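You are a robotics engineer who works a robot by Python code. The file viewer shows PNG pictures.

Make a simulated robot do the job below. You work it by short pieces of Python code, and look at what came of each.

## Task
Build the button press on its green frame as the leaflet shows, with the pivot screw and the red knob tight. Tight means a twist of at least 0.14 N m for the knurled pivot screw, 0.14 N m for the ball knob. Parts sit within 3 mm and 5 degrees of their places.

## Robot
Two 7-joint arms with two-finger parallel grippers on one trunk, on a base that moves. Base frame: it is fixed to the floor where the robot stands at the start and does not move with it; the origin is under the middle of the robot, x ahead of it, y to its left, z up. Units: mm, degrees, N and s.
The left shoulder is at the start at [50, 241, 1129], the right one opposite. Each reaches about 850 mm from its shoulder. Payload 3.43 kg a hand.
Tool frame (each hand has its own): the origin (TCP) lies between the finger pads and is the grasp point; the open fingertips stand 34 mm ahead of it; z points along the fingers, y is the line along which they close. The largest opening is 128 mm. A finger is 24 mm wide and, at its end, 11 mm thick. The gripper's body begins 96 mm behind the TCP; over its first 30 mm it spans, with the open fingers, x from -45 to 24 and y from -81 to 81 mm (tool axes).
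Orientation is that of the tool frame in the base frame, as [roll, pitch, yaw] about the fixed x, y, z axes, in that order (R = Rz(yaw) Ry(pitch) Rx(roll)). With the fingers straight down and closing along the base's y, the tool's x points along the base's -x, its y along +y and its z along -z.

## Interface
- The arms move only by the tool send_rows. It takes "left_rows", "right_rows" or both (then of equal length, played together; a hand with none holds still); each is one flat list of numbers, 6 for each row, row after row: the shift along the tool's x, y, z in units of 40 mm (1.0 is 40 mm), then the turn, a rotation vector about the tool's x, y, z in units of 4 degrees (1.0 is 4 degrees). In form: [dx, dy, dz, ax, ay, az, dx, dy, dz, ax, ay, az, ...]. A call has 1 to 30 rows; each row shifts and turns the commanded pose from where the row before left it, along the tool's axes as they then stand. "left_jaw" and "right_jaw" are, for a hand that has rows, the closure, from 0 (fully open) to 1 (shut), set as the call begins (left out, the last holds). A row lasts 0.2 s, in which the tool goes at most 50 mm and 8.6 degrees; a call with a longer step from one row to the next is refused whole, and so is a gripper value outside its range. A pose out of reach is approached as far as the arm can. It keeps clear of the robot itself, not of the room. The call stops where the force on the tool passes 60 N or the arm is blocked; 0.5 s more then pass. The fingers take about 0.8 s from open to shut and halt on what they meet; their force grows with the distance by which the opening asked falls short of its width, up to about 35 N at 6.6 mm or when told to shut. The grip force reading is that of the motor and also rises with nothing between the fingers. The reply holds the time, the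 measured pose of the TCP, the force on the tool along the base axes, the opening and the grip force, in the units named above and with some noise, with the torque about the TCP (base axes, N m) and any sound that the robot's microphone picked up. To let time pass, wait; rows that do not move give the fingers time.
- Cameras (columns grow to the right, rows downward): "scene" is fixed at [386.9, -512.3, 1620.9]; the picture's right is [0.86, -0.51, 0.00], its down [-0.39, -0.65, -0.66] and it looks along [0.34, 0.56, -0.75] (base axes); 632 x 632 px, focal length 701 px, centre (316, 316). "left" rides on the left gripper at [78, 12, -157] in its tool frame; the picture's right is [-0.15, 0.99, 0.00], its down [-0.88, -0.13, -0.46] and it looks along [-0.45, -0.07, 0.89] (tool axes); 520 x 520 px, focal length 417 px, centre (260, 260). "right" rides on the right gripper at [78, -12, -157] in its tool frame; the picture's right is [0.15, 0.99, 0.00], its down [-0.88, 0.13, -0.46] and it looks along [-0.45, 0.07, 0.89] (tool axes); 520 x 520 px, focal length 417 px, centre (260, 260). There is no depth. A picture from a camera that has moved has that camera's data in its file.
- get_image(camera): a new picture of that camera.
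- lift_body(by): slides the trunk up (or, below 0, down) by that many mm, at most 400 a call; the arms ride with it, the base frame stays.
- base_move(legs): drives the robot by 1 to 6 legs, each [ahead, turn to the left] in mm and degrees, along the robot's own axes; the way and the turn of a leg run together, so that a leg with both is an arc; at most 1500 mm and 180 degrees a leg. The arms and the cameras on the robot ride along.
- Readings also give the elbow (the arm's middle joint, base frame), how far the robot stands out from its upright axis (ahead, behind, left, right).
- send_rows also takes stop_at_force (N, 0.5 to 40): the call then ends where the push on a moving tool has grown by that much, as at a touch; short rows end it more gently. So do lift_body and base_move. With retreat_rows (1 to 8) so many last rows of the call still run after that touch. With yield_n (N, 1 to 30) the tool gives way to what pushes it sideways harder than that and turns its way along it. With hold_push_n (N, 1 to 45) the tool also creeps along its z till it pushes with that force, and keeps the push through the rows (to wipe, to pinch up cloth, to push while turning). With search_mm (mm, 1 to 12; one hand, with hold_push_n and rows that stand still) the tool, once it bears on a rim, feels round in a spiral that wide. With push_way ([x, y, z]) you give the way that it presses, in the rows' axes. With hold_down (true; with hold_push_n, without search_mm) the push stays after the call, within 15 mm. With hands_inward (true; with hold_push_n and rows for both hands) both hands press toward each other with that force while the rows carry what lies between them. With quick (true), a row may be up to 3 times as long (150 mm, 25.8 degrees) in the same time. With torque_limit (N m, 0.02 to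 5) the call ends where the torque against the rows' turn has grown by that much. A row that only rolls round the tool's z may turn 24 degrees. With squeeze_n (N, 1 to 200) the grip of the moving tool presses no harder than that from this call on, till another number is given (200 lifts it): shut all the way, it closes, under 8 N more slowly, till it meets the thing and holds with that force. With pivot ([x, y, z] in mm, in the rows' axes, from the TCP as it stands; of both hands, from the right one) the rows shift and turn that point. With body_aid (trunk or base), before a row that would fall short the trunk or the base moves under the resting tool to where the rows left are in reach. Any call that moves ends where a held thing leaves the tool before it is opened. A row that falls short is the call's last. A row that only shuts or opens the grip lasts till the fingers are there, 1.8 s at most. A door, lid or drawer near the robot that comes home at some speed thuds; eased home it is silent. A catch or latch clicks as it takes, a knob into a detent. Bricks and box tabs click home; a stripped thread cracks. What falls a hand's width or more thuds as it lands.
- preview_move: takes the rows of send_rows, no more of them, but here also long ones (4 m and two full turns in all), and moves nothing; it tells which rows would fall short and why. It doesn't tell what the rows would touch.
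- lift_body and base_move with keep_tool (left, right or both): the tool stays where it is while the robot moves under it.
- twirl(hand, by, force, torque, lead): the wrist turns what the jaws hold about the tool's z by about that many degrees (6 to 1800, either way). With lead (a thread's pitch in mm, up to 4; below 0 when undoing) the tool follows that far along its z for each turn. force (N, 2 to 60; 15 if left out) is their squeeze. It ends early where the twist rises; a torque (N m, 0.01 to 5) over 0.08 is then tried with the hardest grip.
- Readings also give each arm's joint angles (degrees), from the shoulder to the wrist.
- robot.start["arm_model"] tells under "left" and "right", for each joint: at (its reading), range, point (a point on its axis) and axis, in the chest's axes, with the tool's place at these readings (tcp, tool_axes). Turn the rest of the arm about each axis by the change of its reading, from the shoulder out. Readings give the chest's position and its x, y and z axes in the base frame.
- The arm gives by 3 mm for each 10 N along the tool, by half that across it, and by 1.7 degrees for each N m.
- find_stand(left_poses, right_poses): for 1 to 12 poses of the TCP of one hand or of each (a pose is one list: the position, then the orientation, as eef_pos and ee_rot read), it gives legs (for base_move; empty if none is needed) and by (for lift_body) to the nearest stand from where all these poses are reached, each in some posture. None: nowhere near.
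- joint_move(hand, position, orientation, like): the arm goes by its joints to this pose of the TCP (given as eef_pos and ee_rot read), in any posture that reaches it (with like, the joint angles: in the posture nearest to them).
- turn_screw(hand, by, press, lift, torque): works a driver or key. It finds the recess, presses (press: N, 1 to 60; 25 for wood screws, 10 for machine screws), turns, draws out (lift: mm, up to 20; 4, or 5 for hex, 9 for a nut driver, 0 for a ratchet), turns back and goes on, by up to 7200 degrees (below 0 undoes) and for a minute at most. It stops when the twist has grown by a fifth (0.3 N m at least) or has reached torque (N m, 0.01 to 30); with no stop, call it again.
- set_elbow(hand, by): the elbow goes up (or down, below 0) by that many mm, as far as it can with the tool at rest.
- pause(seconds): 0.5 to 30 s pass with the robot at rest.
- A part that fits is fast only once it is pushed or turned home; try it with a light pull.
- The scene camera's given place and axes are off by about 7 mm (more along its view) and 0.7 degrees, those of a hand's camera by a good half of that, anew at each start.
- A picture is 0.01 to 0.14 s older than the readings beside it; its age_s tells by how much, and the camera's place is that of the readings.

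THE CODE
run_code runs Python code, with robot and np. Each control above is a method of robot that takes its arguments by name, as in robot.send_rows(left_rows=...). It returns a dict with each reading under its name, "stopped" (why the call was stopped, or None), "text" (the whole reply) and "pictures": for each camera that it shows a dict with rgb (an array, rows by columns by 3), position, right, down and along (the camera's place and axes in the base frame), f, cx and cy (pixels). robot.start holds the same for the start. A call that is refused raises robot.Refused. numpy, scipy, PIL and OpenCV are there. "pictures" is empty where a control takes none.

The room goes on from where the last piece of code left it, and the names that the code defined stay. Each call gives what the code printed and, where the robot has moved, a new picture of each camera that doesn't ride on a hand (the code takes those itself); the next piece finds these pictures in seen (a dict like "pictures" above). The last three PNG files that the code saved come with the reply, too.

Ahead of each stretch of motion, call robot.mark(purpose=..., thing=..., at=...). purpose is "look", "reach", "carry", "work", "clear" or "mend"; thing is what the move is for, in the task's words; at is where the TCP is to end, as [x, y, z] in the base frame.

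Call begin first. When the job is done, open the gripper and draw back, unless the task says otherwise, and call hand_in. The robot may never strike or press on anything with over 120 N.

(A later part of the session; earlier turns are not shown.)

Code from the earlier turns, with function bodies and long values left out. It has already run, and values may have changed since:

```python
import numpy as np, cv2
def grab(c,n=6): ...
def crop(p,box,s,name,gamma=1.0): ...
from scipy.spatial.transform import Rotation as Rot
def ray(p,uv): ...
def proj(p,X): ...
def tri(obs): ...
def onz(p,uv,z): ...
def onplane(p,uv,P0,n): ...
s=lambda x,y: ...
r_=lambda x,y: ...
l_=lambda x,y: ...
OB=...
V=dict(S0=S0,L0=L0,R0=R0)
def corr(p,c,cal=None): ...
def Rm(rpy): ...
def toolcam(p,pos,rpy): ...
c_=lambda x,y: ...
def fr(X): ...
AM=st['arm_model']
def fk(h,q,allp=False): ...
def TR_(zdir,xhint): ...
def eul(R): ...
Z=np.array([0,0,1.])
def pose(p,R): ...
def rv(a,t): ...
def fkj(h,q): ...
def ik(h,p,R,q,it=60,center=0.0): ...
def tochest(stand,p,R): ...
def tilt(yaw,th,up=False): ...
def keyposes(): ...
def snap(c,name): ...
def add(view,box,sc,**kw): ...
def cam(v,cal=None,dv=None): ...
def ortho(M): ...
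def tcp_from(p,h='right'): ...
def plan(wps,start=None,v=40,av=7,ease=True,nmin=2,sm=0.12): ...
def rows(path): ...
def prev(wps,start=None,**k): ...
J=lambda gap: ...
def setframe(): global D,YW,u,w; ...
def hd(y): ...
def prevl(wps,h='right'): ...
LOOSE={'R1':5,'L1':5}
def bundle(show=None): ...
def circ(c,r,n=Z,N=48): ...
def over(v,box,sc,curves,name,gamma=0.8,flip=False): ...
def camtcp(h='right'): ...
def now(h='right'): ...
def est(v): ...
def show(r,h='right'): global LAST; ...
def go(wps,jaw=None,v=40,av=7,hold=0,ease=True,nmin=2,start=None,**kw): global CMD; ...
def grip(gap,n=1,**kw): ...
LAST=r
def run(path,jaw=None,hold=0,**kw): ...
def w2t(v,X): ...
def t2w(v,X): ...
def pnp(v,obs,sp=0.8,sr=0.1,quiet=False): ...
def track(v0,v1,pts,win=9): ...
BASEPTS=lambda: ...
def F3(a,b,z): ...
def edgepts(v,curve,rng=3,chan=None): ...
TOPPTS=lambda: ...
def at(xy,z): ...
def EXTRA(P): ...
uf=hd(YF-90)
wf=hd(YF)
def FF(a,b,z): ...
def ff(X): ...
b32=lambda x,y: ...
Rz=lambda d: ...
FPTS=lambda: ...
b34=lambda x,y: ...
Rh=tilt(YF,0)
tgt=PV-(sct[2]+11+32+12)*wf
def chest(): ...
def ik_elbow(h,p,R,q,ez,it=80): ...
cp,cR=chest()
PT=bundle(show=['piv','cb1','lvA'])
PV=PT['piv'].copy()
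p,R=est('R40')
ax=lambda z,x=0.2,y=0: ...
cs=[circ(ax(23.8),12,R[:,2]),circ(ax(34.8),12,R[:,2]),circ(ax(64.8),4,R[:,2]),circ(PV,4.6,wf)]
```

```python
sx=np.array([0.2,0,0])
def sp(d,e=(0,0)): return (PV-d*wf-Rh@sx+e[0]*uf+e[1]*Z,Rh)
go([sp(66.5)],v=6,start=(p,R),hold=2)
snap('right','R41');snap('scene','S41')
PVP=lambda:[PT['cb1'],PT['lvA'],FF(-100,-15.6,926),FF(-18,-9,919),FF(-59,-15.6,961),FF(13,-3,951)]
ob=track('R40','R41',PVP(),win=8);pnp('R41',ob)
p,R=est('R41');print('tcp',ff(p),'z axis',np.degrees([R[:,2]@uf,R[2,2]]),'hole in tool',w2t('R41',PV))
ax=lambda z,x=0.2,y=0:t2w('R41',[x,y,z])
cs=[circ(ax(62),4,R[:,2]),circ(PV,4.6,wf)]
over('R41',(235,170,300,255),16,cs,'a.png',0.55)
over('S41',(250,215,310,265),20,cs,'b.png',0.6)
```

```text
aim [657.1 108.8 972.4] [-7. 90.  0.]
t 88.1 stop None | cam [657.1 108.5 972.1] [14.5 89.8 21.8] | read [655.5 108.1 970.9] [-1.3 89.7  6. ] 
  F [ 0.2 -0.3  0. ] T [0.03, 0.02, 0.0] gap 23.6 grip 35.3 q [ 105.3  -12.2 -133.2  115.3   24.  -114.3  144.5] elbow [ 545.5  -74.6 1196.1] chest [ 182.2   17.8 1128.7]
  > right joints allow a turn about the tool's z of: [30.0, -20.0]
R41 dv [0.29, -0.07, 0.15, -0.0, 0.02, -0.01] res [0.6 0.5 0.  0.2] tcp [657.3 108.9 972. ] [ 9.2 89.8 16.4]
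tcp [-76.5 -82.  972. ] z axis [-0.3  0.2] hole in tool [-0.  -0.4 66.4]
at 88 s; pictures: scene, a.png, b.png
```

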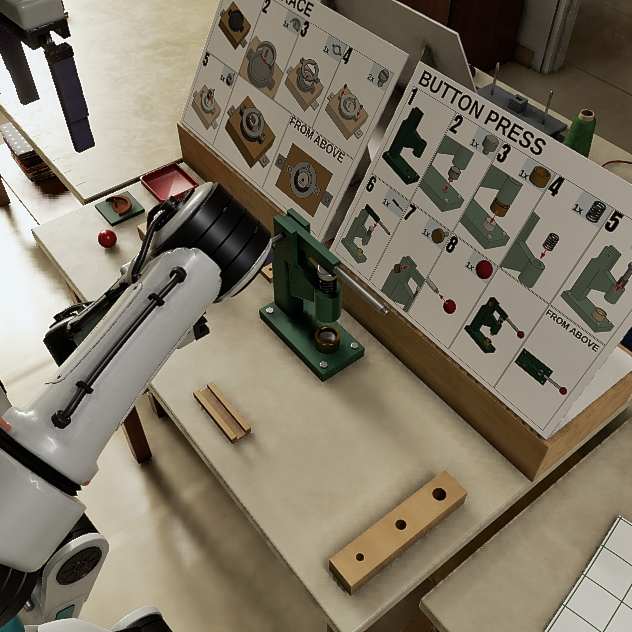

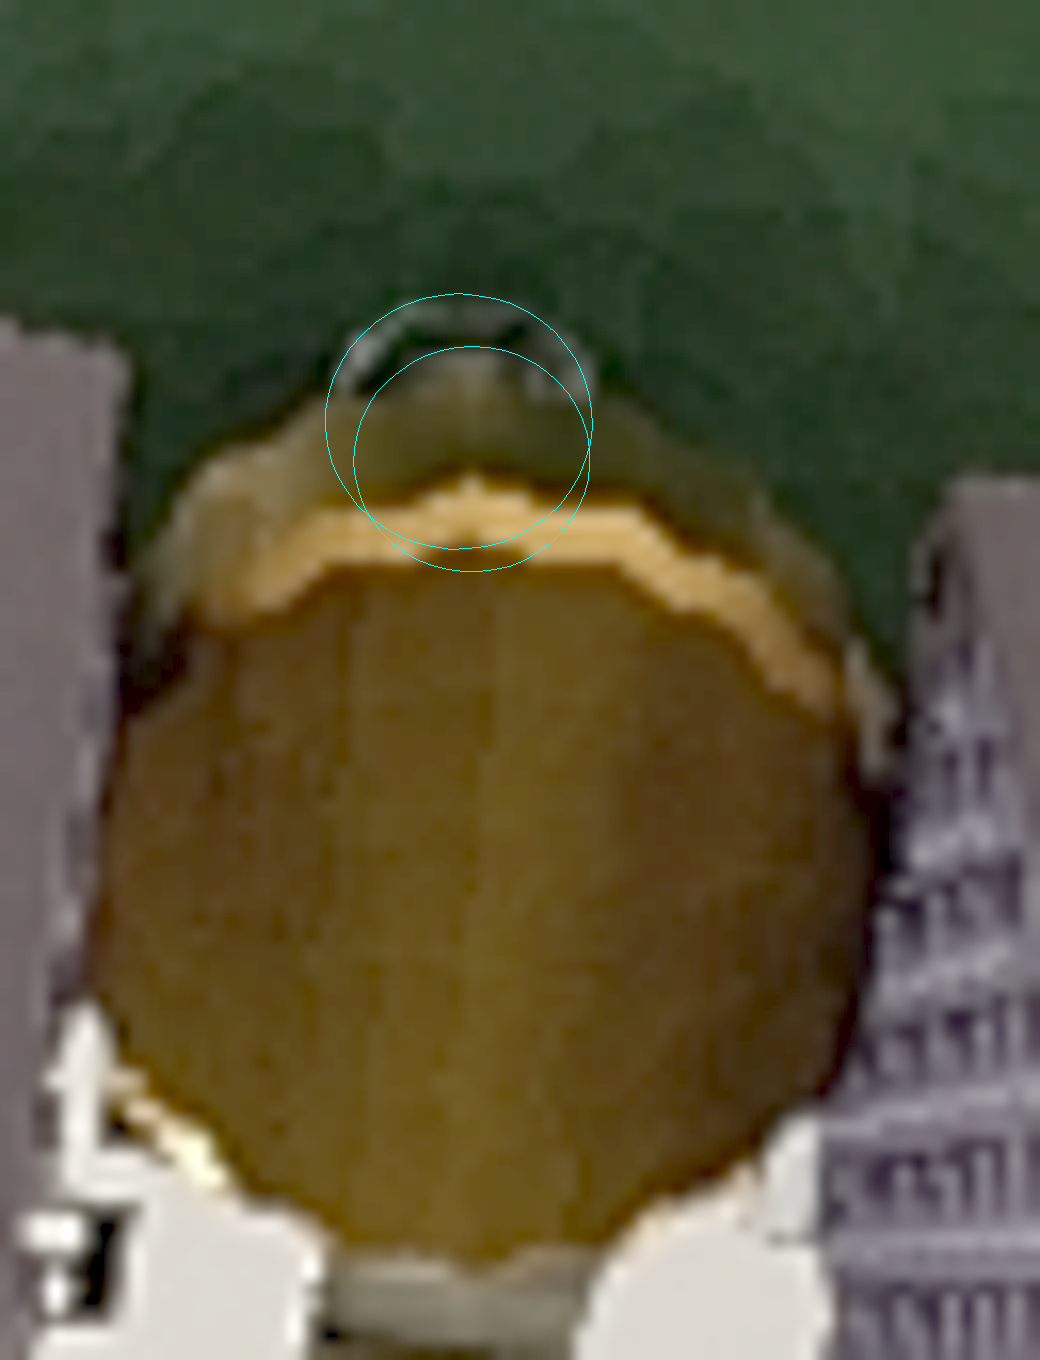

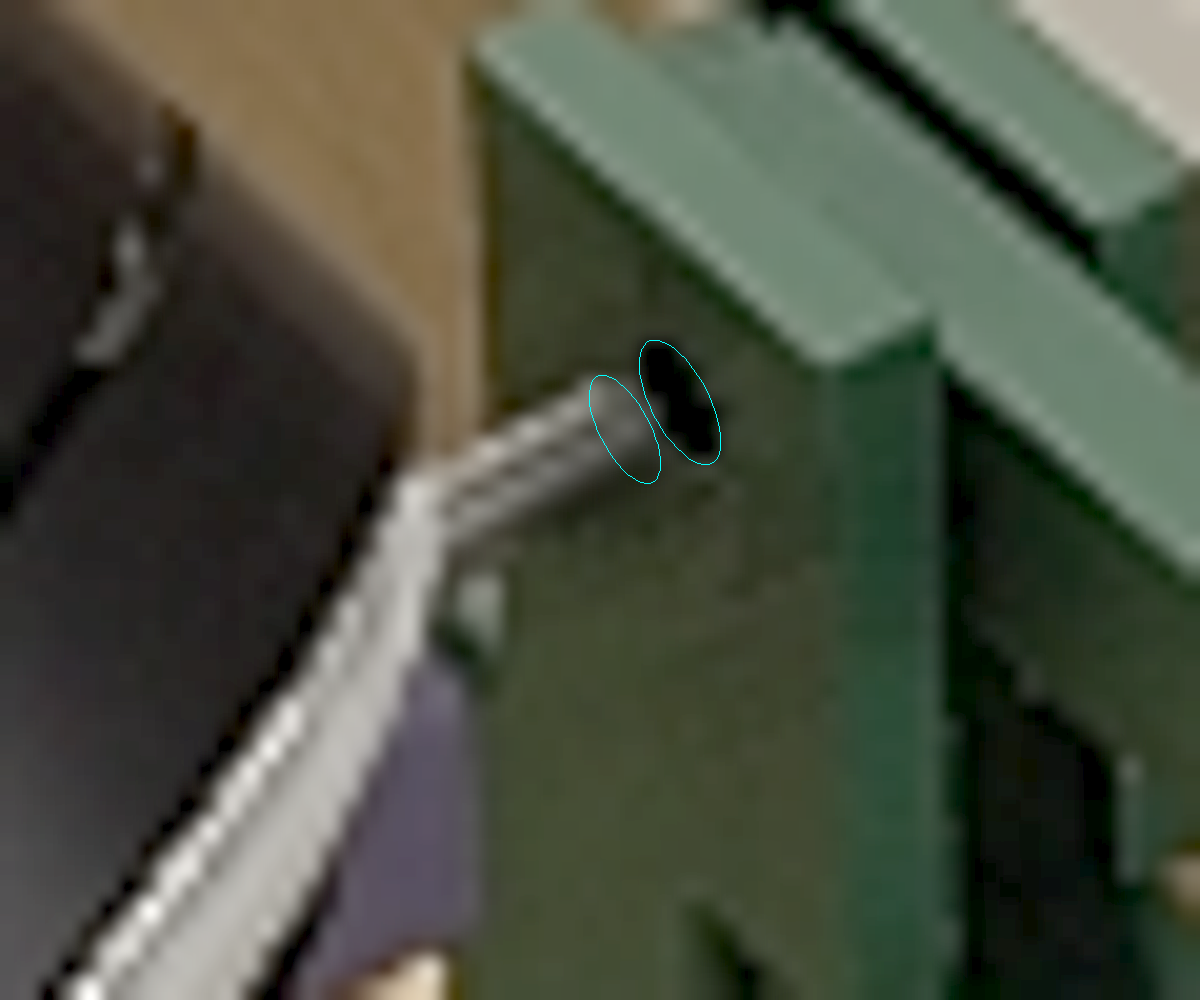

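```python
p,R=est('R41')
R2_=ortho(R+Rh)
robot.mark(purpose='work',thing='knurled pivot screw',at=sp(41)[0].tolist())
path=[(p,R)]+[(sp(d,(0.2,0))[0],R2_) for d in (65,63.5,62,60,58,56,54,52,50,47,44.5,42.5,41,39.5,38,36.5)]
run(path,stop_at_force=5)
snap('right','R42');snap('scene','S42')
pnp('R42',track('R41','R42',PVP(),win=8))
p,R=est('R42');print('tcp',ff(p),'z axis',np.degrees([R[:,2]@uf,R[2,2]]),'hole in tool',w2t('R42',PV))
over('R42',(60,40,460,380),3.5,PVP(),'a.png',0.6)
```

```text
16 rows, aim [686.9 112.2 972.4] [ 9.2 89.9 16.3]
t 92.0 stop stopped in row 16 (right hand): the force on the tool changed by as much as was asked; the commanded pose now lies on the row's line, as far along as the tool got | cam [683.  112.2 972.4] [-12.7  89.9  -5.9] | read [681.7 112.7 972.7] [-13.9  89.7  -6.9] 
  F [-2.4  1.6  0.4] T [0.03, 0.03, 0.05] gap 23.5 grip 35.0 q [ 104.4   -8.6 -132.2  112.1   20.2 -110.5  140.1] elbow [ 557.9  -93.5 1190.4] chest [ 179.8   17.5 1125. ]
  > right joints allow a turn about the tool's z of: [110.0, -40.0]
  > stopped in row 16 (right hand): the force on the tool changed by as much as was asked; the commanded pose now lies on the row's line, as far along as the tool got
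R42 dv [0.01, 0.18, 0.35, -0.0, 0.05, -0.0] res [1.2 0.7 0.4 0.1] tcp [683.2 112.5 972.7] [-24.   89.9 -17.2]
tcp [-77.  -55.8 972.7] z axis [0.1 0.1] hole in tool [ 0.5 -0.4 40.2]
at 92 s; pictures: scene, a.png
```

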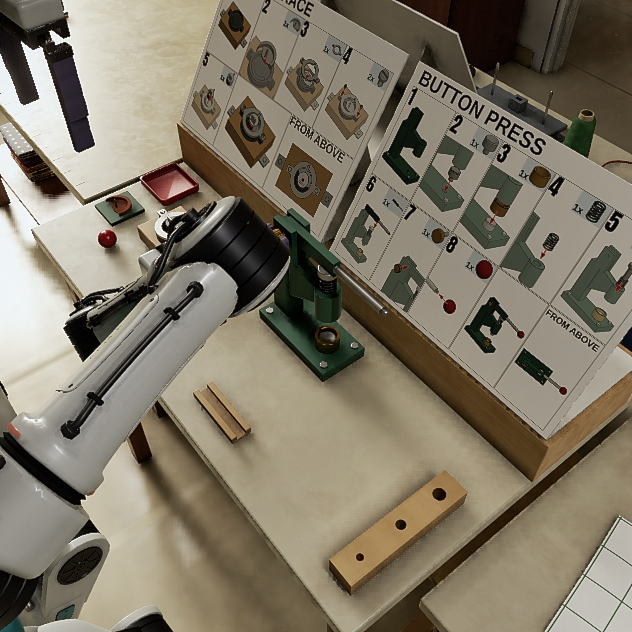

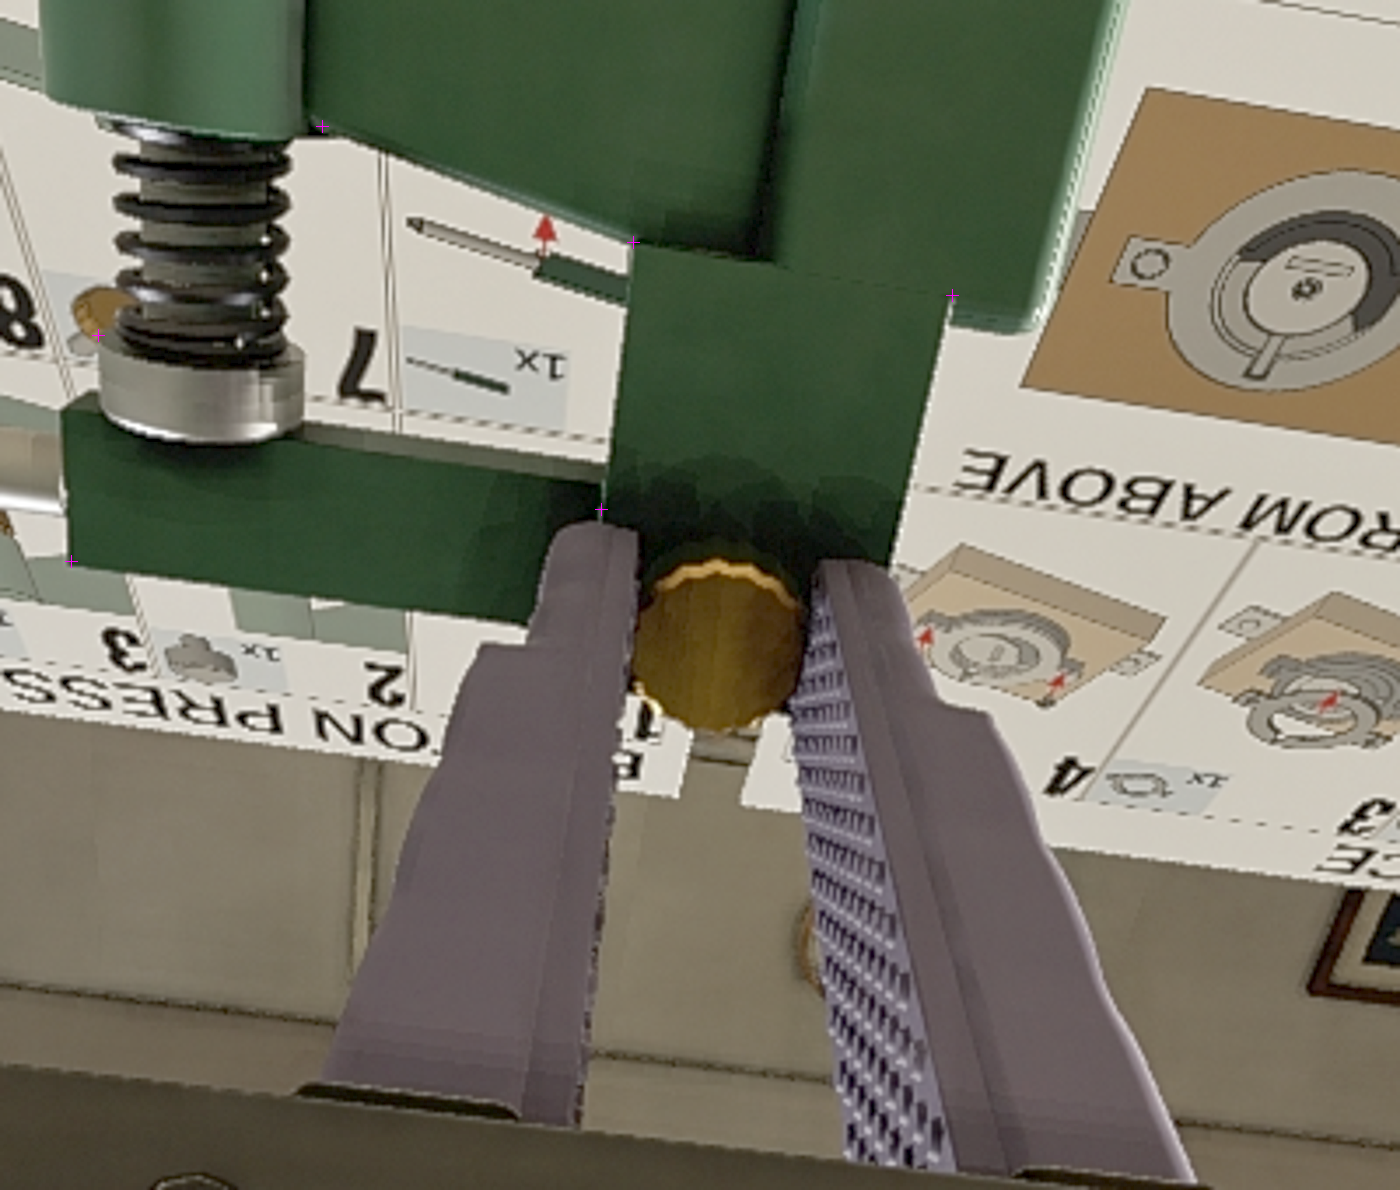

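```python
print(now())
snap('right','s0'); snap('scene','s0s')
from PIL import Image
Image.fromarray(V['s0']['rgb']).resize((1040,1040)).save('a.png')
crop(V['s0s'],(250,180,450,380),5,'b.png',1.0)
import inspect
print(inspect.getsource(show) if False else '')
print(LAST['text'])
```

```text
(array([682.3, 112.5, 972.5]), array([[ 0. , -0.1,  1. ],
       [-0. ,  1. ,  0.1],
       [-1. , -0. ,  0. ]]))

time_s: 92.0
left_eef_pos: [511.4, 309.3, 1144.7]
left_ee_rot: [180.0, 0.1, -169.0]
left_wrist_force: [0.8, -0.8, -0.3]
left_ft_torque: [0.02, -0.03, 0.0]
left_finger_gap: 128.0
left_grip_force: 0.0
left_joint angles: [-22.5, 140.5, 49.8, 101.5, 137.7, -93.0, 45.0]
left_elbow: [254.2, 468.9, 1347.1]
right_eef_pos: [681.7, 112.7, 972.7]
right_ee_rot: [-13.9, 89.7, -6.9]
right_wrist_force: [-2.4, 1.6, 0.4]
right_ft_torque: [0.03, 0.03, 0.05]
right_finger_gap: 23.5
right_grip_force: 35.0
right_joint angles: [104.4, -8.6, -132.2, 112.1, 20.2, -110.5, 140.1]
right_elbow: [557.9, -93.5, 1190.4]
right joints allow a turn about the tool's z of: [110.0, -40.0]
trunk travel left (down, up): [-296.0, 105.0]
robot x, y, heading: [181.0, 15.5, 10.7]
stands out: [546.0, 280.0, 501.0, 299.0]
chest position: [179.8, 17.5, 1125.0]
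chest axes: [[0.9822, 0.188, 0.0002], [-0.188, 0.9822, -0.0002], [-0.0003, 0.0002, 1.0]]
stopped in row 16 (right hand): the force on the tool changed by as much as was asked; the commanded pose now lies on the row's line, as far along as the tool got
at 92 s; pictures: a.png, b.png
```

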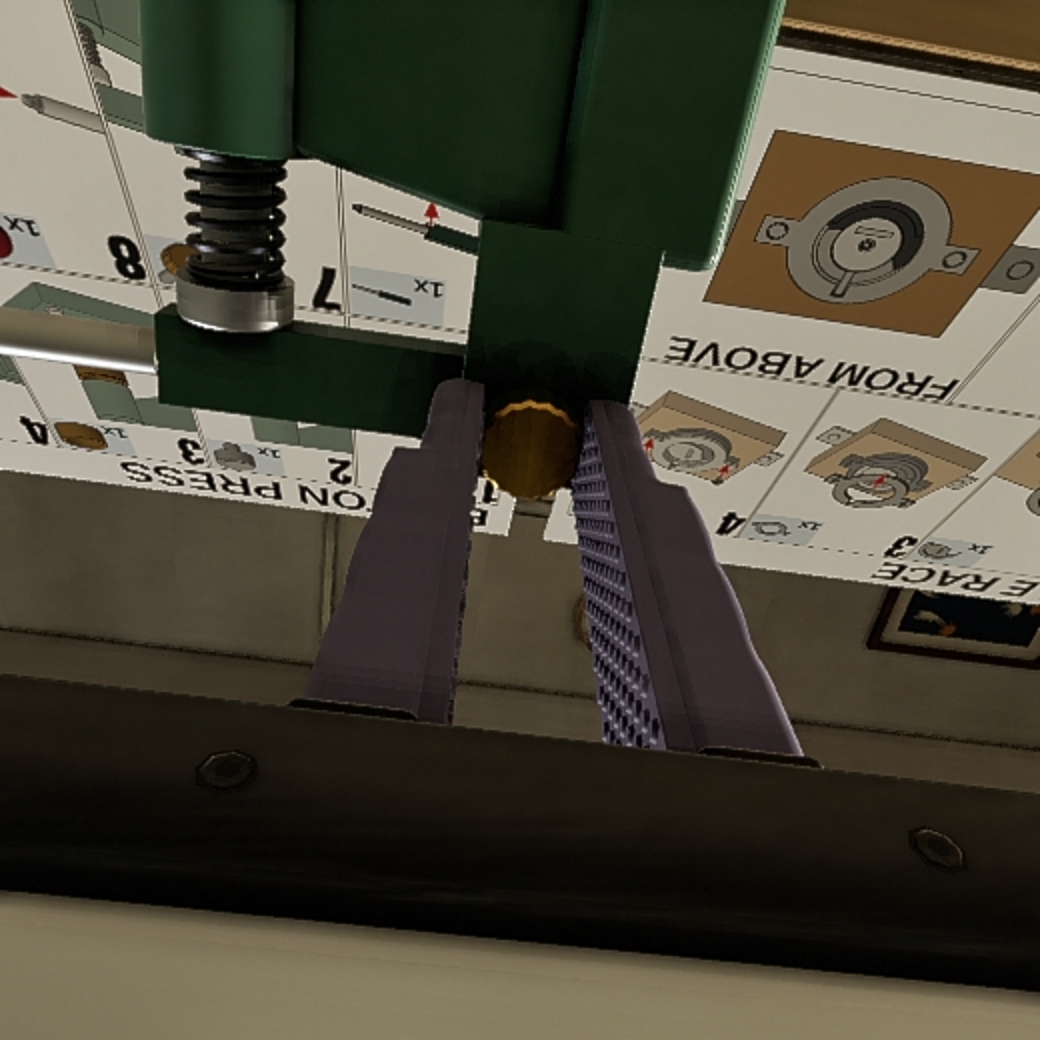

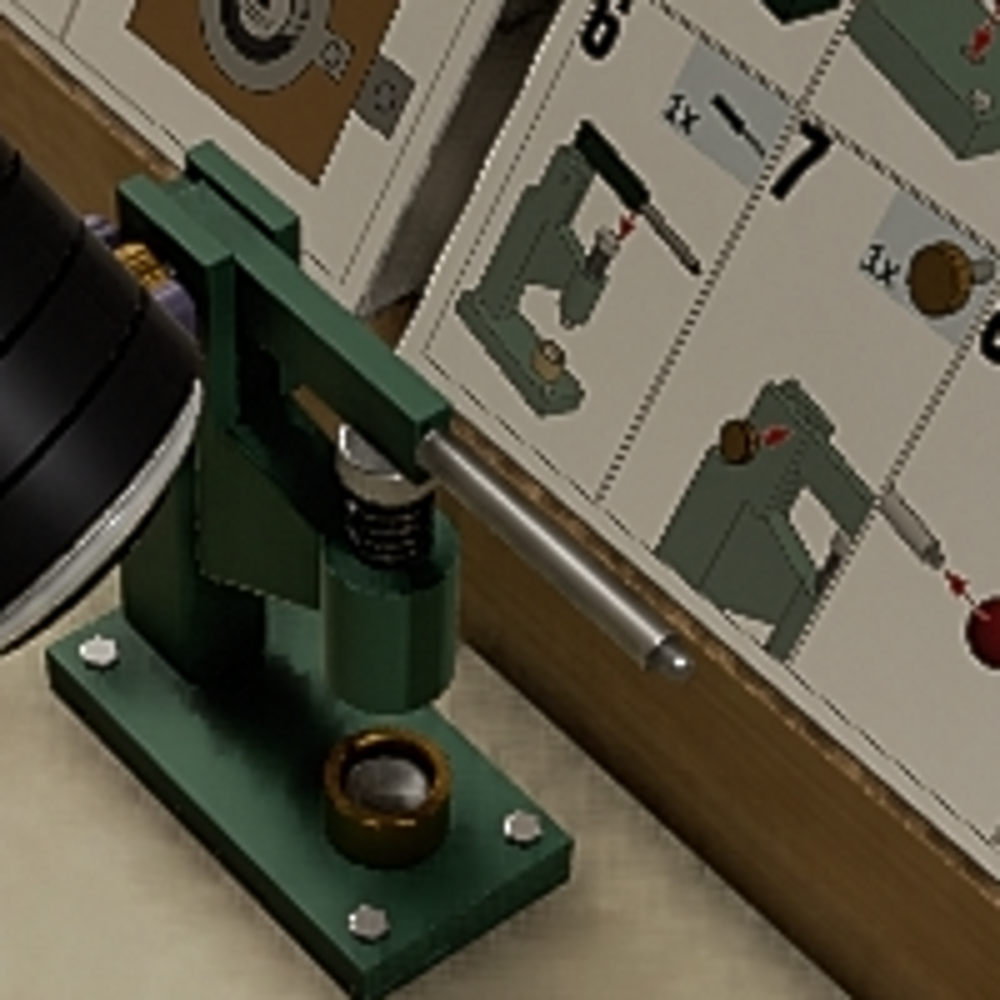

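```python
robot.mark(purpose='work',thing='knurled pivot screw',at=[686,113,972.5])
r=robot.twirl(hand='right',by=720,force=15,torque=0.22,lead=1.25)
print(r['text']); LAST=r
snap('right','s1'); snap('scene','s1s')
Image.fromarray(V['s1']['rgb']).resize((1040,1040)).save('a.png')
crop(V['s1s'],(250,180,350,280),9,'b.png',1.0)
```

```text
time_s: 159.9
left_eef_pos: [511.5, 309.1, 1144.6]
left_ee_rot: [180.0, 0.0, -169.0]
left_wrist_force: [0.9, -0.1, -0.6]
left_mean force: [0.25, -0.37, -0.01]
left_ft_torque: [0.04, -0.01, -0.01]
left_finger_gap: 128.0
left_grip_force: 0.2
left_joint angles: [-22.5, 140.6, 49.8, 101.5, 137.8, -93.1, 44.9]
left_elbow: [254.2, 468.9, 1347.1]
right_eef_pos: [684.0, 111.4, 971.7]
right_ee_rot: [89.6, -0.1, 96.3]
right_wrist_force: [0.3, -0.6, -0.1]
right_mean force: [0.16, 0.02, -0.01]
right_ft_torque: [0.01, -0.04, 0.02]
right_finger_gap: 37.7
right_grip_force: 0.1
right_joint angles: [19.9, 0.7, -58.4, 111.5, -60.7, -74.1, 148.7]
right_elbow: [382.4, -172.8, 836.4]
trunk travel left (down, up): [-296.0, 105.0]
robot x, y, heading: [181.0, 15.5, 10.7]
stands out: [546.0, 280.0, 500.0, 302.0]
chest position: [180.0, 17.3, 1124.8]
chest axes: [[0.9822, 0.1881, 0.0], [-0.1881, 0.9822, 0.0], [0.0, 0.0, 1.0]]
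fingers rolled: 570.0
strokes: 10
at 160 s; pictures: scene, a.png, b.png
```

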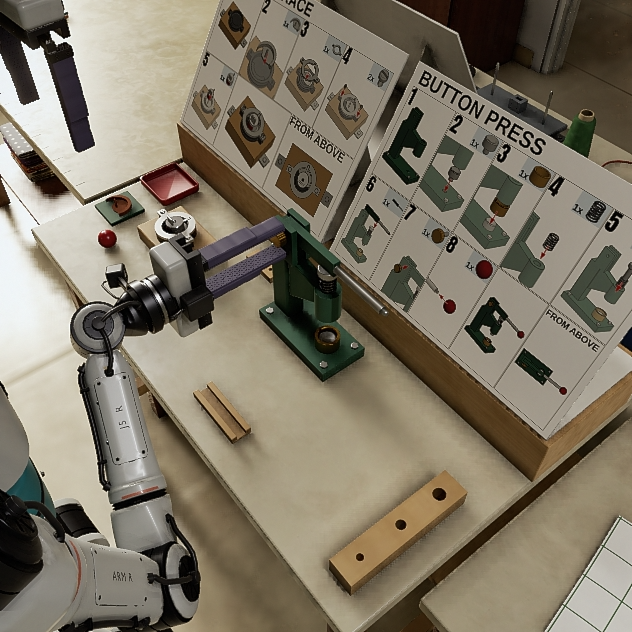

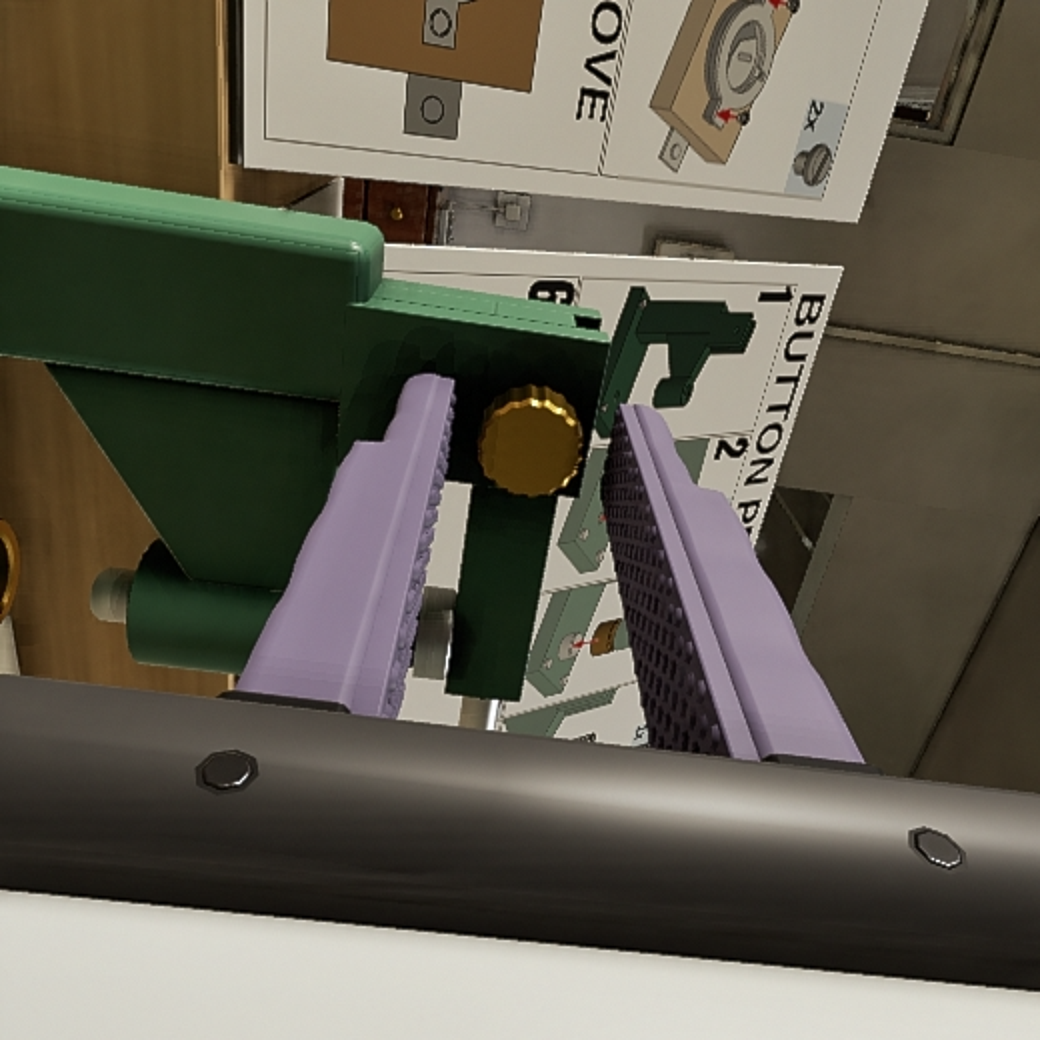

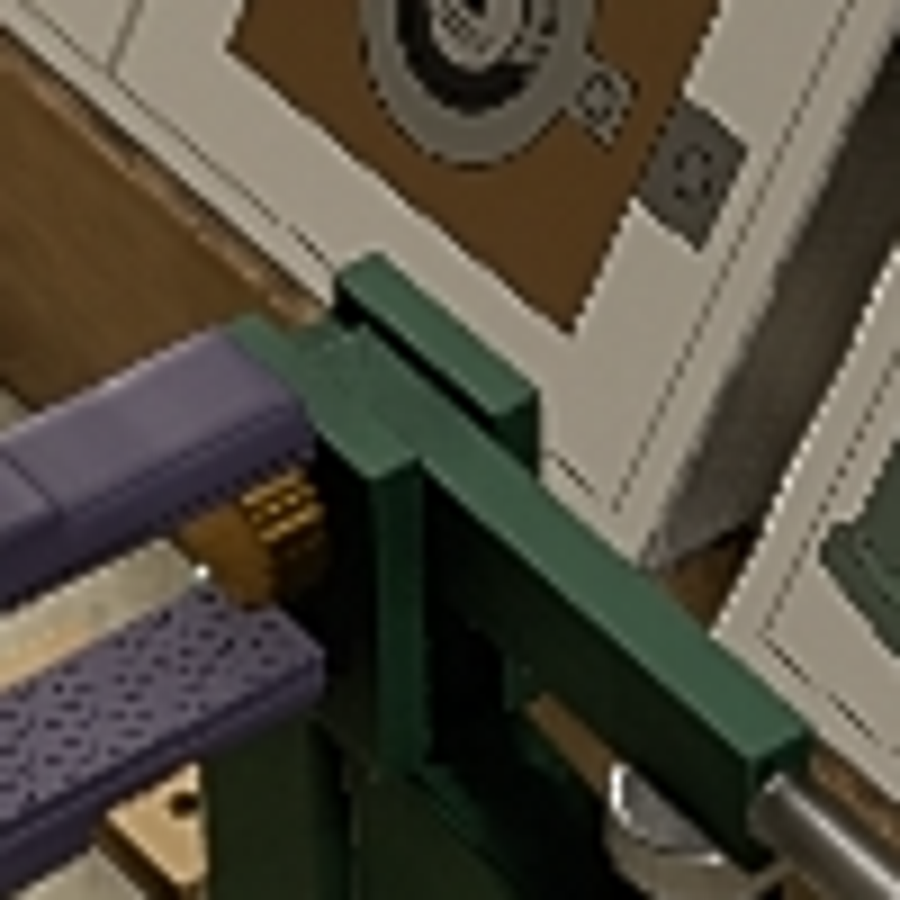

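```python
p,R=now(); print(p,R, ff(p))
a=crop(V['s0'],(225,180,305,260),12,'a.png',0.7)
b=crop(V['s1'],(225,180,305,260),12,'b.png',0.7)
import inspect
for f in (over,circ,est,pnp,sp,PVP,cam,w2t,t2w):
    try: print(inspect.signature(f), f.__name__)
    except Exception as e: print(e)
print(PVP())
```

```text
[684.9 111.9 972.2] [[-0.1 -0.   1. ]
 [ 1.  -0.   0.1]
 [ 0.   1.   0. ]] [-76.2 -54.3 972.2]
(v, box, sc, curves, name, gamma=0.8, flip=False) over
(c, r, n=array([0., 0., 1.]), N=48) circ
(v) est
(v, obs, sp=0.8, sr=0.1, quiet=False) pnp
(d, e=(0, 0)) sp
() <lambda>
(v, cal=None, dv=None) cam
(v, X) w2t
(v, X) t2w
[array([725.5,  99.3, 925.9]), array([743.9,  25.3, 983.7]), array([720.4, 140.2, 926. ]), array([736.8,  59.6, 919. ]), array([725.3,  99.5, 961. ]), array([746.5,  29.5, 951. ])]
at 160 s; pictures: a.png, b.png
```

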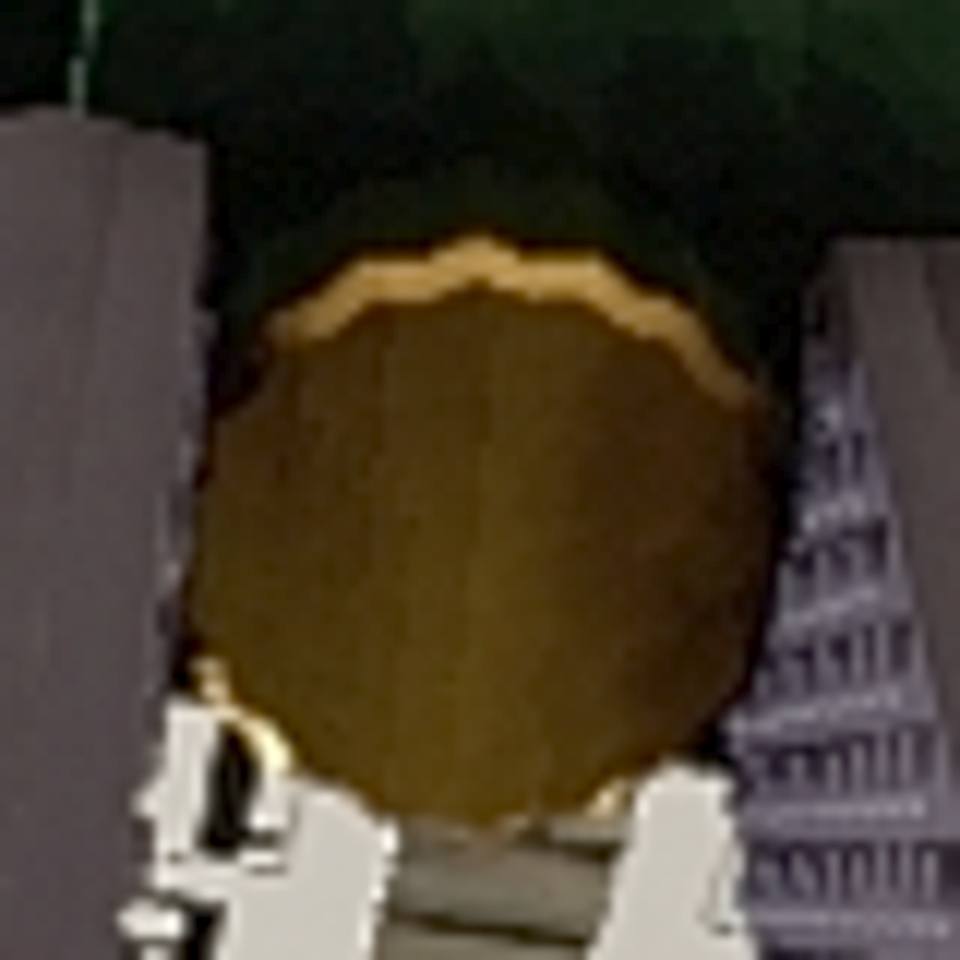

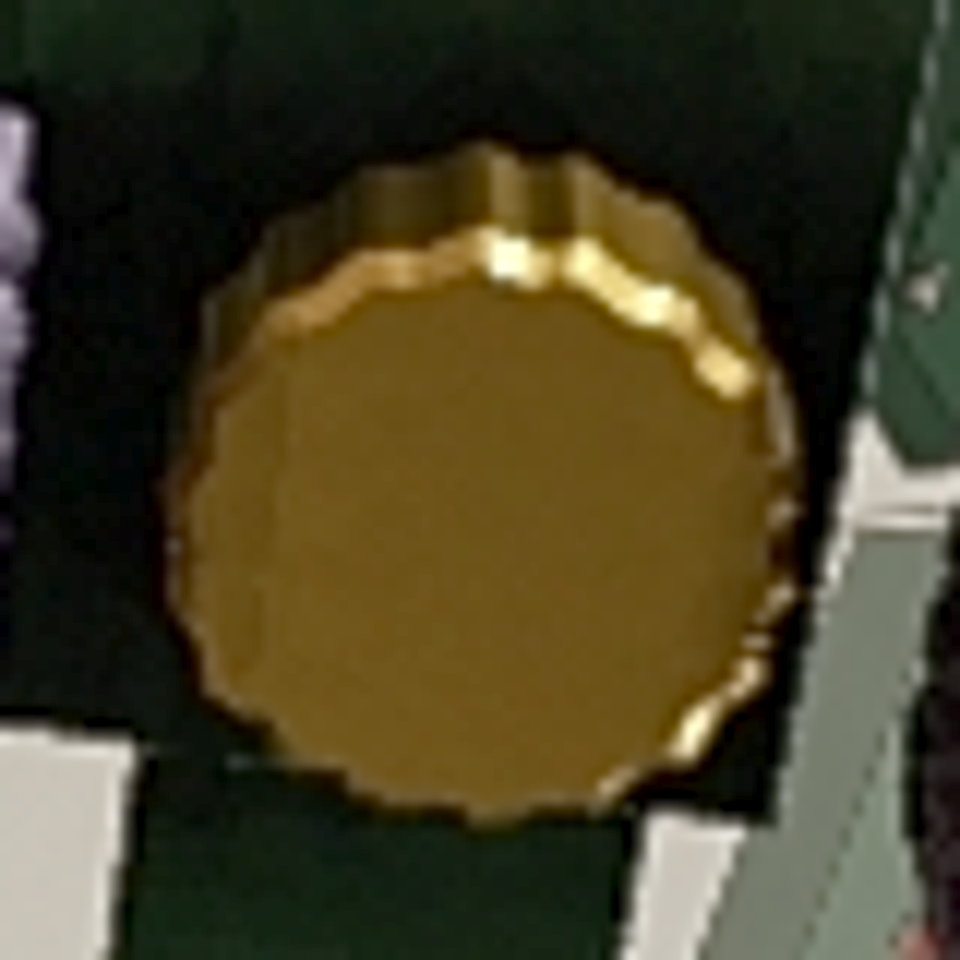

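```python
r=robot.twirl(hand='right',by=1200,force=15,torque=0.22,lead=1.25)
print(r['text']); LAST=r
snap('right','s2'); snap('scene','s2s')
p,R=now(); print(p,R, ff(p))
Image.fromarray(V['s2']['rgb']).resize((1040,1040)).save('a.png')
crop(V['s2s'],(250,180,350,280),9,'b.png',1.0)
```

```text
time_s: 231.4
left_eef_pos: [511.5, 309.2, 1144.6]
left_ee_rot: [180.0, 0.0, -169.0]
left_wrist_force: [-0.4, -0.1, 0.3]
left_mean force: [-0.09, 0.06, -0.05]
left_ft_torque: [0.0, 0.0, -0.01]
left_finger_gap: 128.0
left_grip_force: 0.0
left_joint angles: [-22.5, 140.6, 49.8, 101.4, 137.8, -93.2, 44.9]
left_elbow: [255.6, 462.3, 1347.3]
right_eef_pos: [686.9, 112.6, 972.8]
right_ee_rot: [-89.9, -31.9, -83.1]
right_wrist_force: [0.2, 1.0, -0.2]
right_mean force: [0.06, 0.06, -0.27]
right_ft_torque: [-0.01, 0.02, 0.01]
right_finger_gap: 37.4
right_grip_force: 0.1
right_joint angles: [65.3, 11.1, -98.0, 111.7, -26.5, -106.8, -29.5]
right_elbow: [553.7, -197.4, 992.8]
trunk travel left (down, up): [-296.0, 105.0]
robot x, y, heading: [181.0, 15.5, 10.7]
stands out: [550.0, 280.0, 500.0, 338.0]
chest position: [182.2, 17.4, 1124.8]
chest axes: [[0.9822, 0.1881, 0.0], [-0.1881, 0.9822, 0.0], [0.0, 0.0, 1.0]]
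fingers rolled: 869.0
strokes: 6
[687.7 112.6 971.8] [[ 0.1  0.1  1. ]
 [-0.8 -0.5  0.1]
 [ 0.5 -0.8  0. ]] [-76.5 -51.3 971.8]
at 231 s; pictures: scene, a.png, b.png
```

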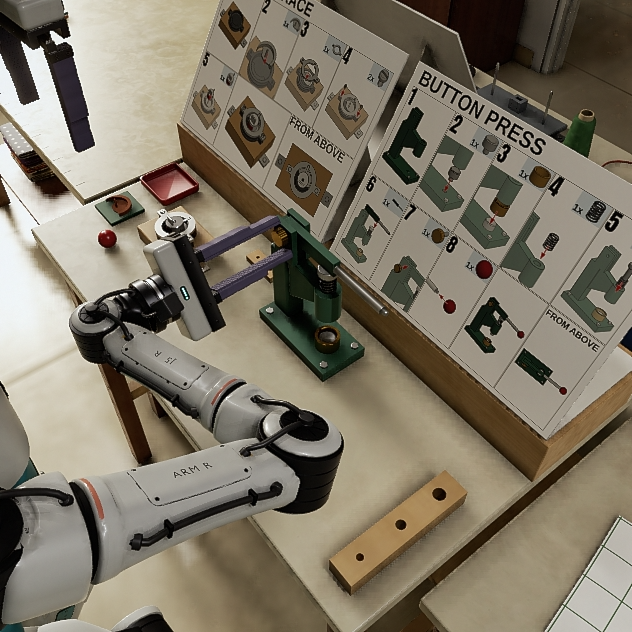

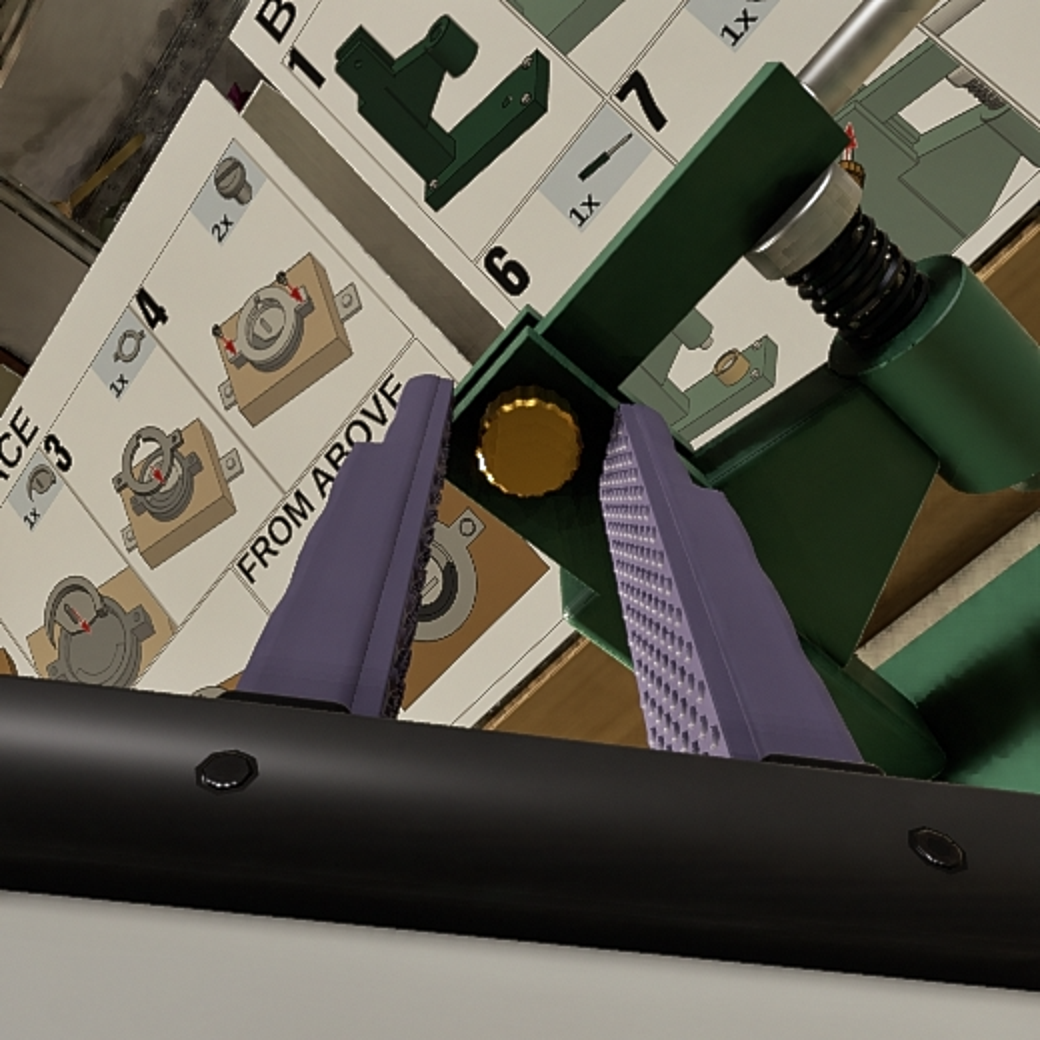

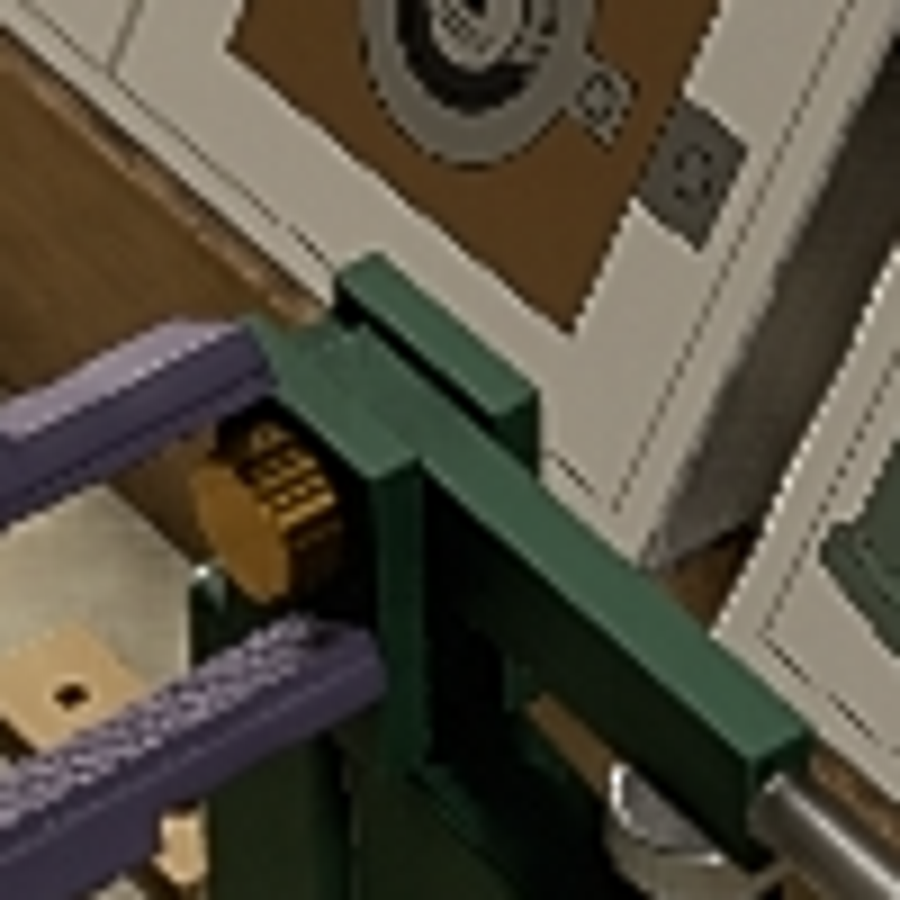

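```python
r=robot.send_rows(right_rows=[0,0,-1.5/40,0,0,0])
r=robot.twirl(hand='right',by=720,force=15,torque=0.22,lead=1.25)
print(r['text']); LAST=r
snap('right','s3'); snap('scene','s3s')
p,R=now(); print(p,R, ff(p))
Image.fromarray(V['s3']['rgb']).resize((1040,1040)).save('a.png')
crop(V['s3s'],(250,180,350,280),9,'b.png',1.0)
```

```text
time_s: 297.9
left_eef_pos: [511.5, 309.2, 1144.6]
left_ee_rot: [180.0, 0.0, -169.0]
left_wrist_force: [0.2, -0.4, 0.0]
left_mean force: [-0.06, 0.01, 0.07]
left_ft_torque: [-0.01, 0.04, -0.02]
left_finger_gap: 128.0
left_grip_force: 0.0
left_joint angles: [-22.5, 140.6, 49.8, 101.3, 137.8, -93.2, 44.9]
left_elbow: [255.6, 462.3, 1347.3]
right_eef_pos: [679.6, 113.5, 973.9]
right_ee_rot: [-89.6, 58.5, -82.7]
right_wrist_force: [-0.4, 0.8, -0.6]
right_mean force: [-0.08, 0.07, -0.26]
right_ft_torque: [0.0, 0.01, -0.02]
right_finger_gap: 37.1
right_grip_force: 0.1
right_joint angles: [31.3, 6.7, -68.5, 112.6, -53.2, -85.2, 33.8]
right_elbow: [442.5, -196.4, 865.0]
trunk travel left (down, up): [-295.0, 106.0]
robot x, y, heading: [181.0, 15.5, 10.7]
stands out: [544.0, 280.0, 500.0, 325.0]
chest position: [182.2, 17.4, 1124.6]
chest axes: [[0.9822, 0.1881, 0.0], [-0.1881, 0.9822, 0.0], [0.0, 0.0, 1.0]]
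fingers rolled: 672.0
strokes: 6
stopped: the twist at the wrist rose to the torque asked for
[680.9 112.6 973.3] [[ 0.1 -0.1  1. ]
 [-0.5  0.8  0.1]
 [-0.9 -0.5  0. ]] [-77.4 -58.1 973.3]
at 298 s; pictures: scene, a.png, b.png
```

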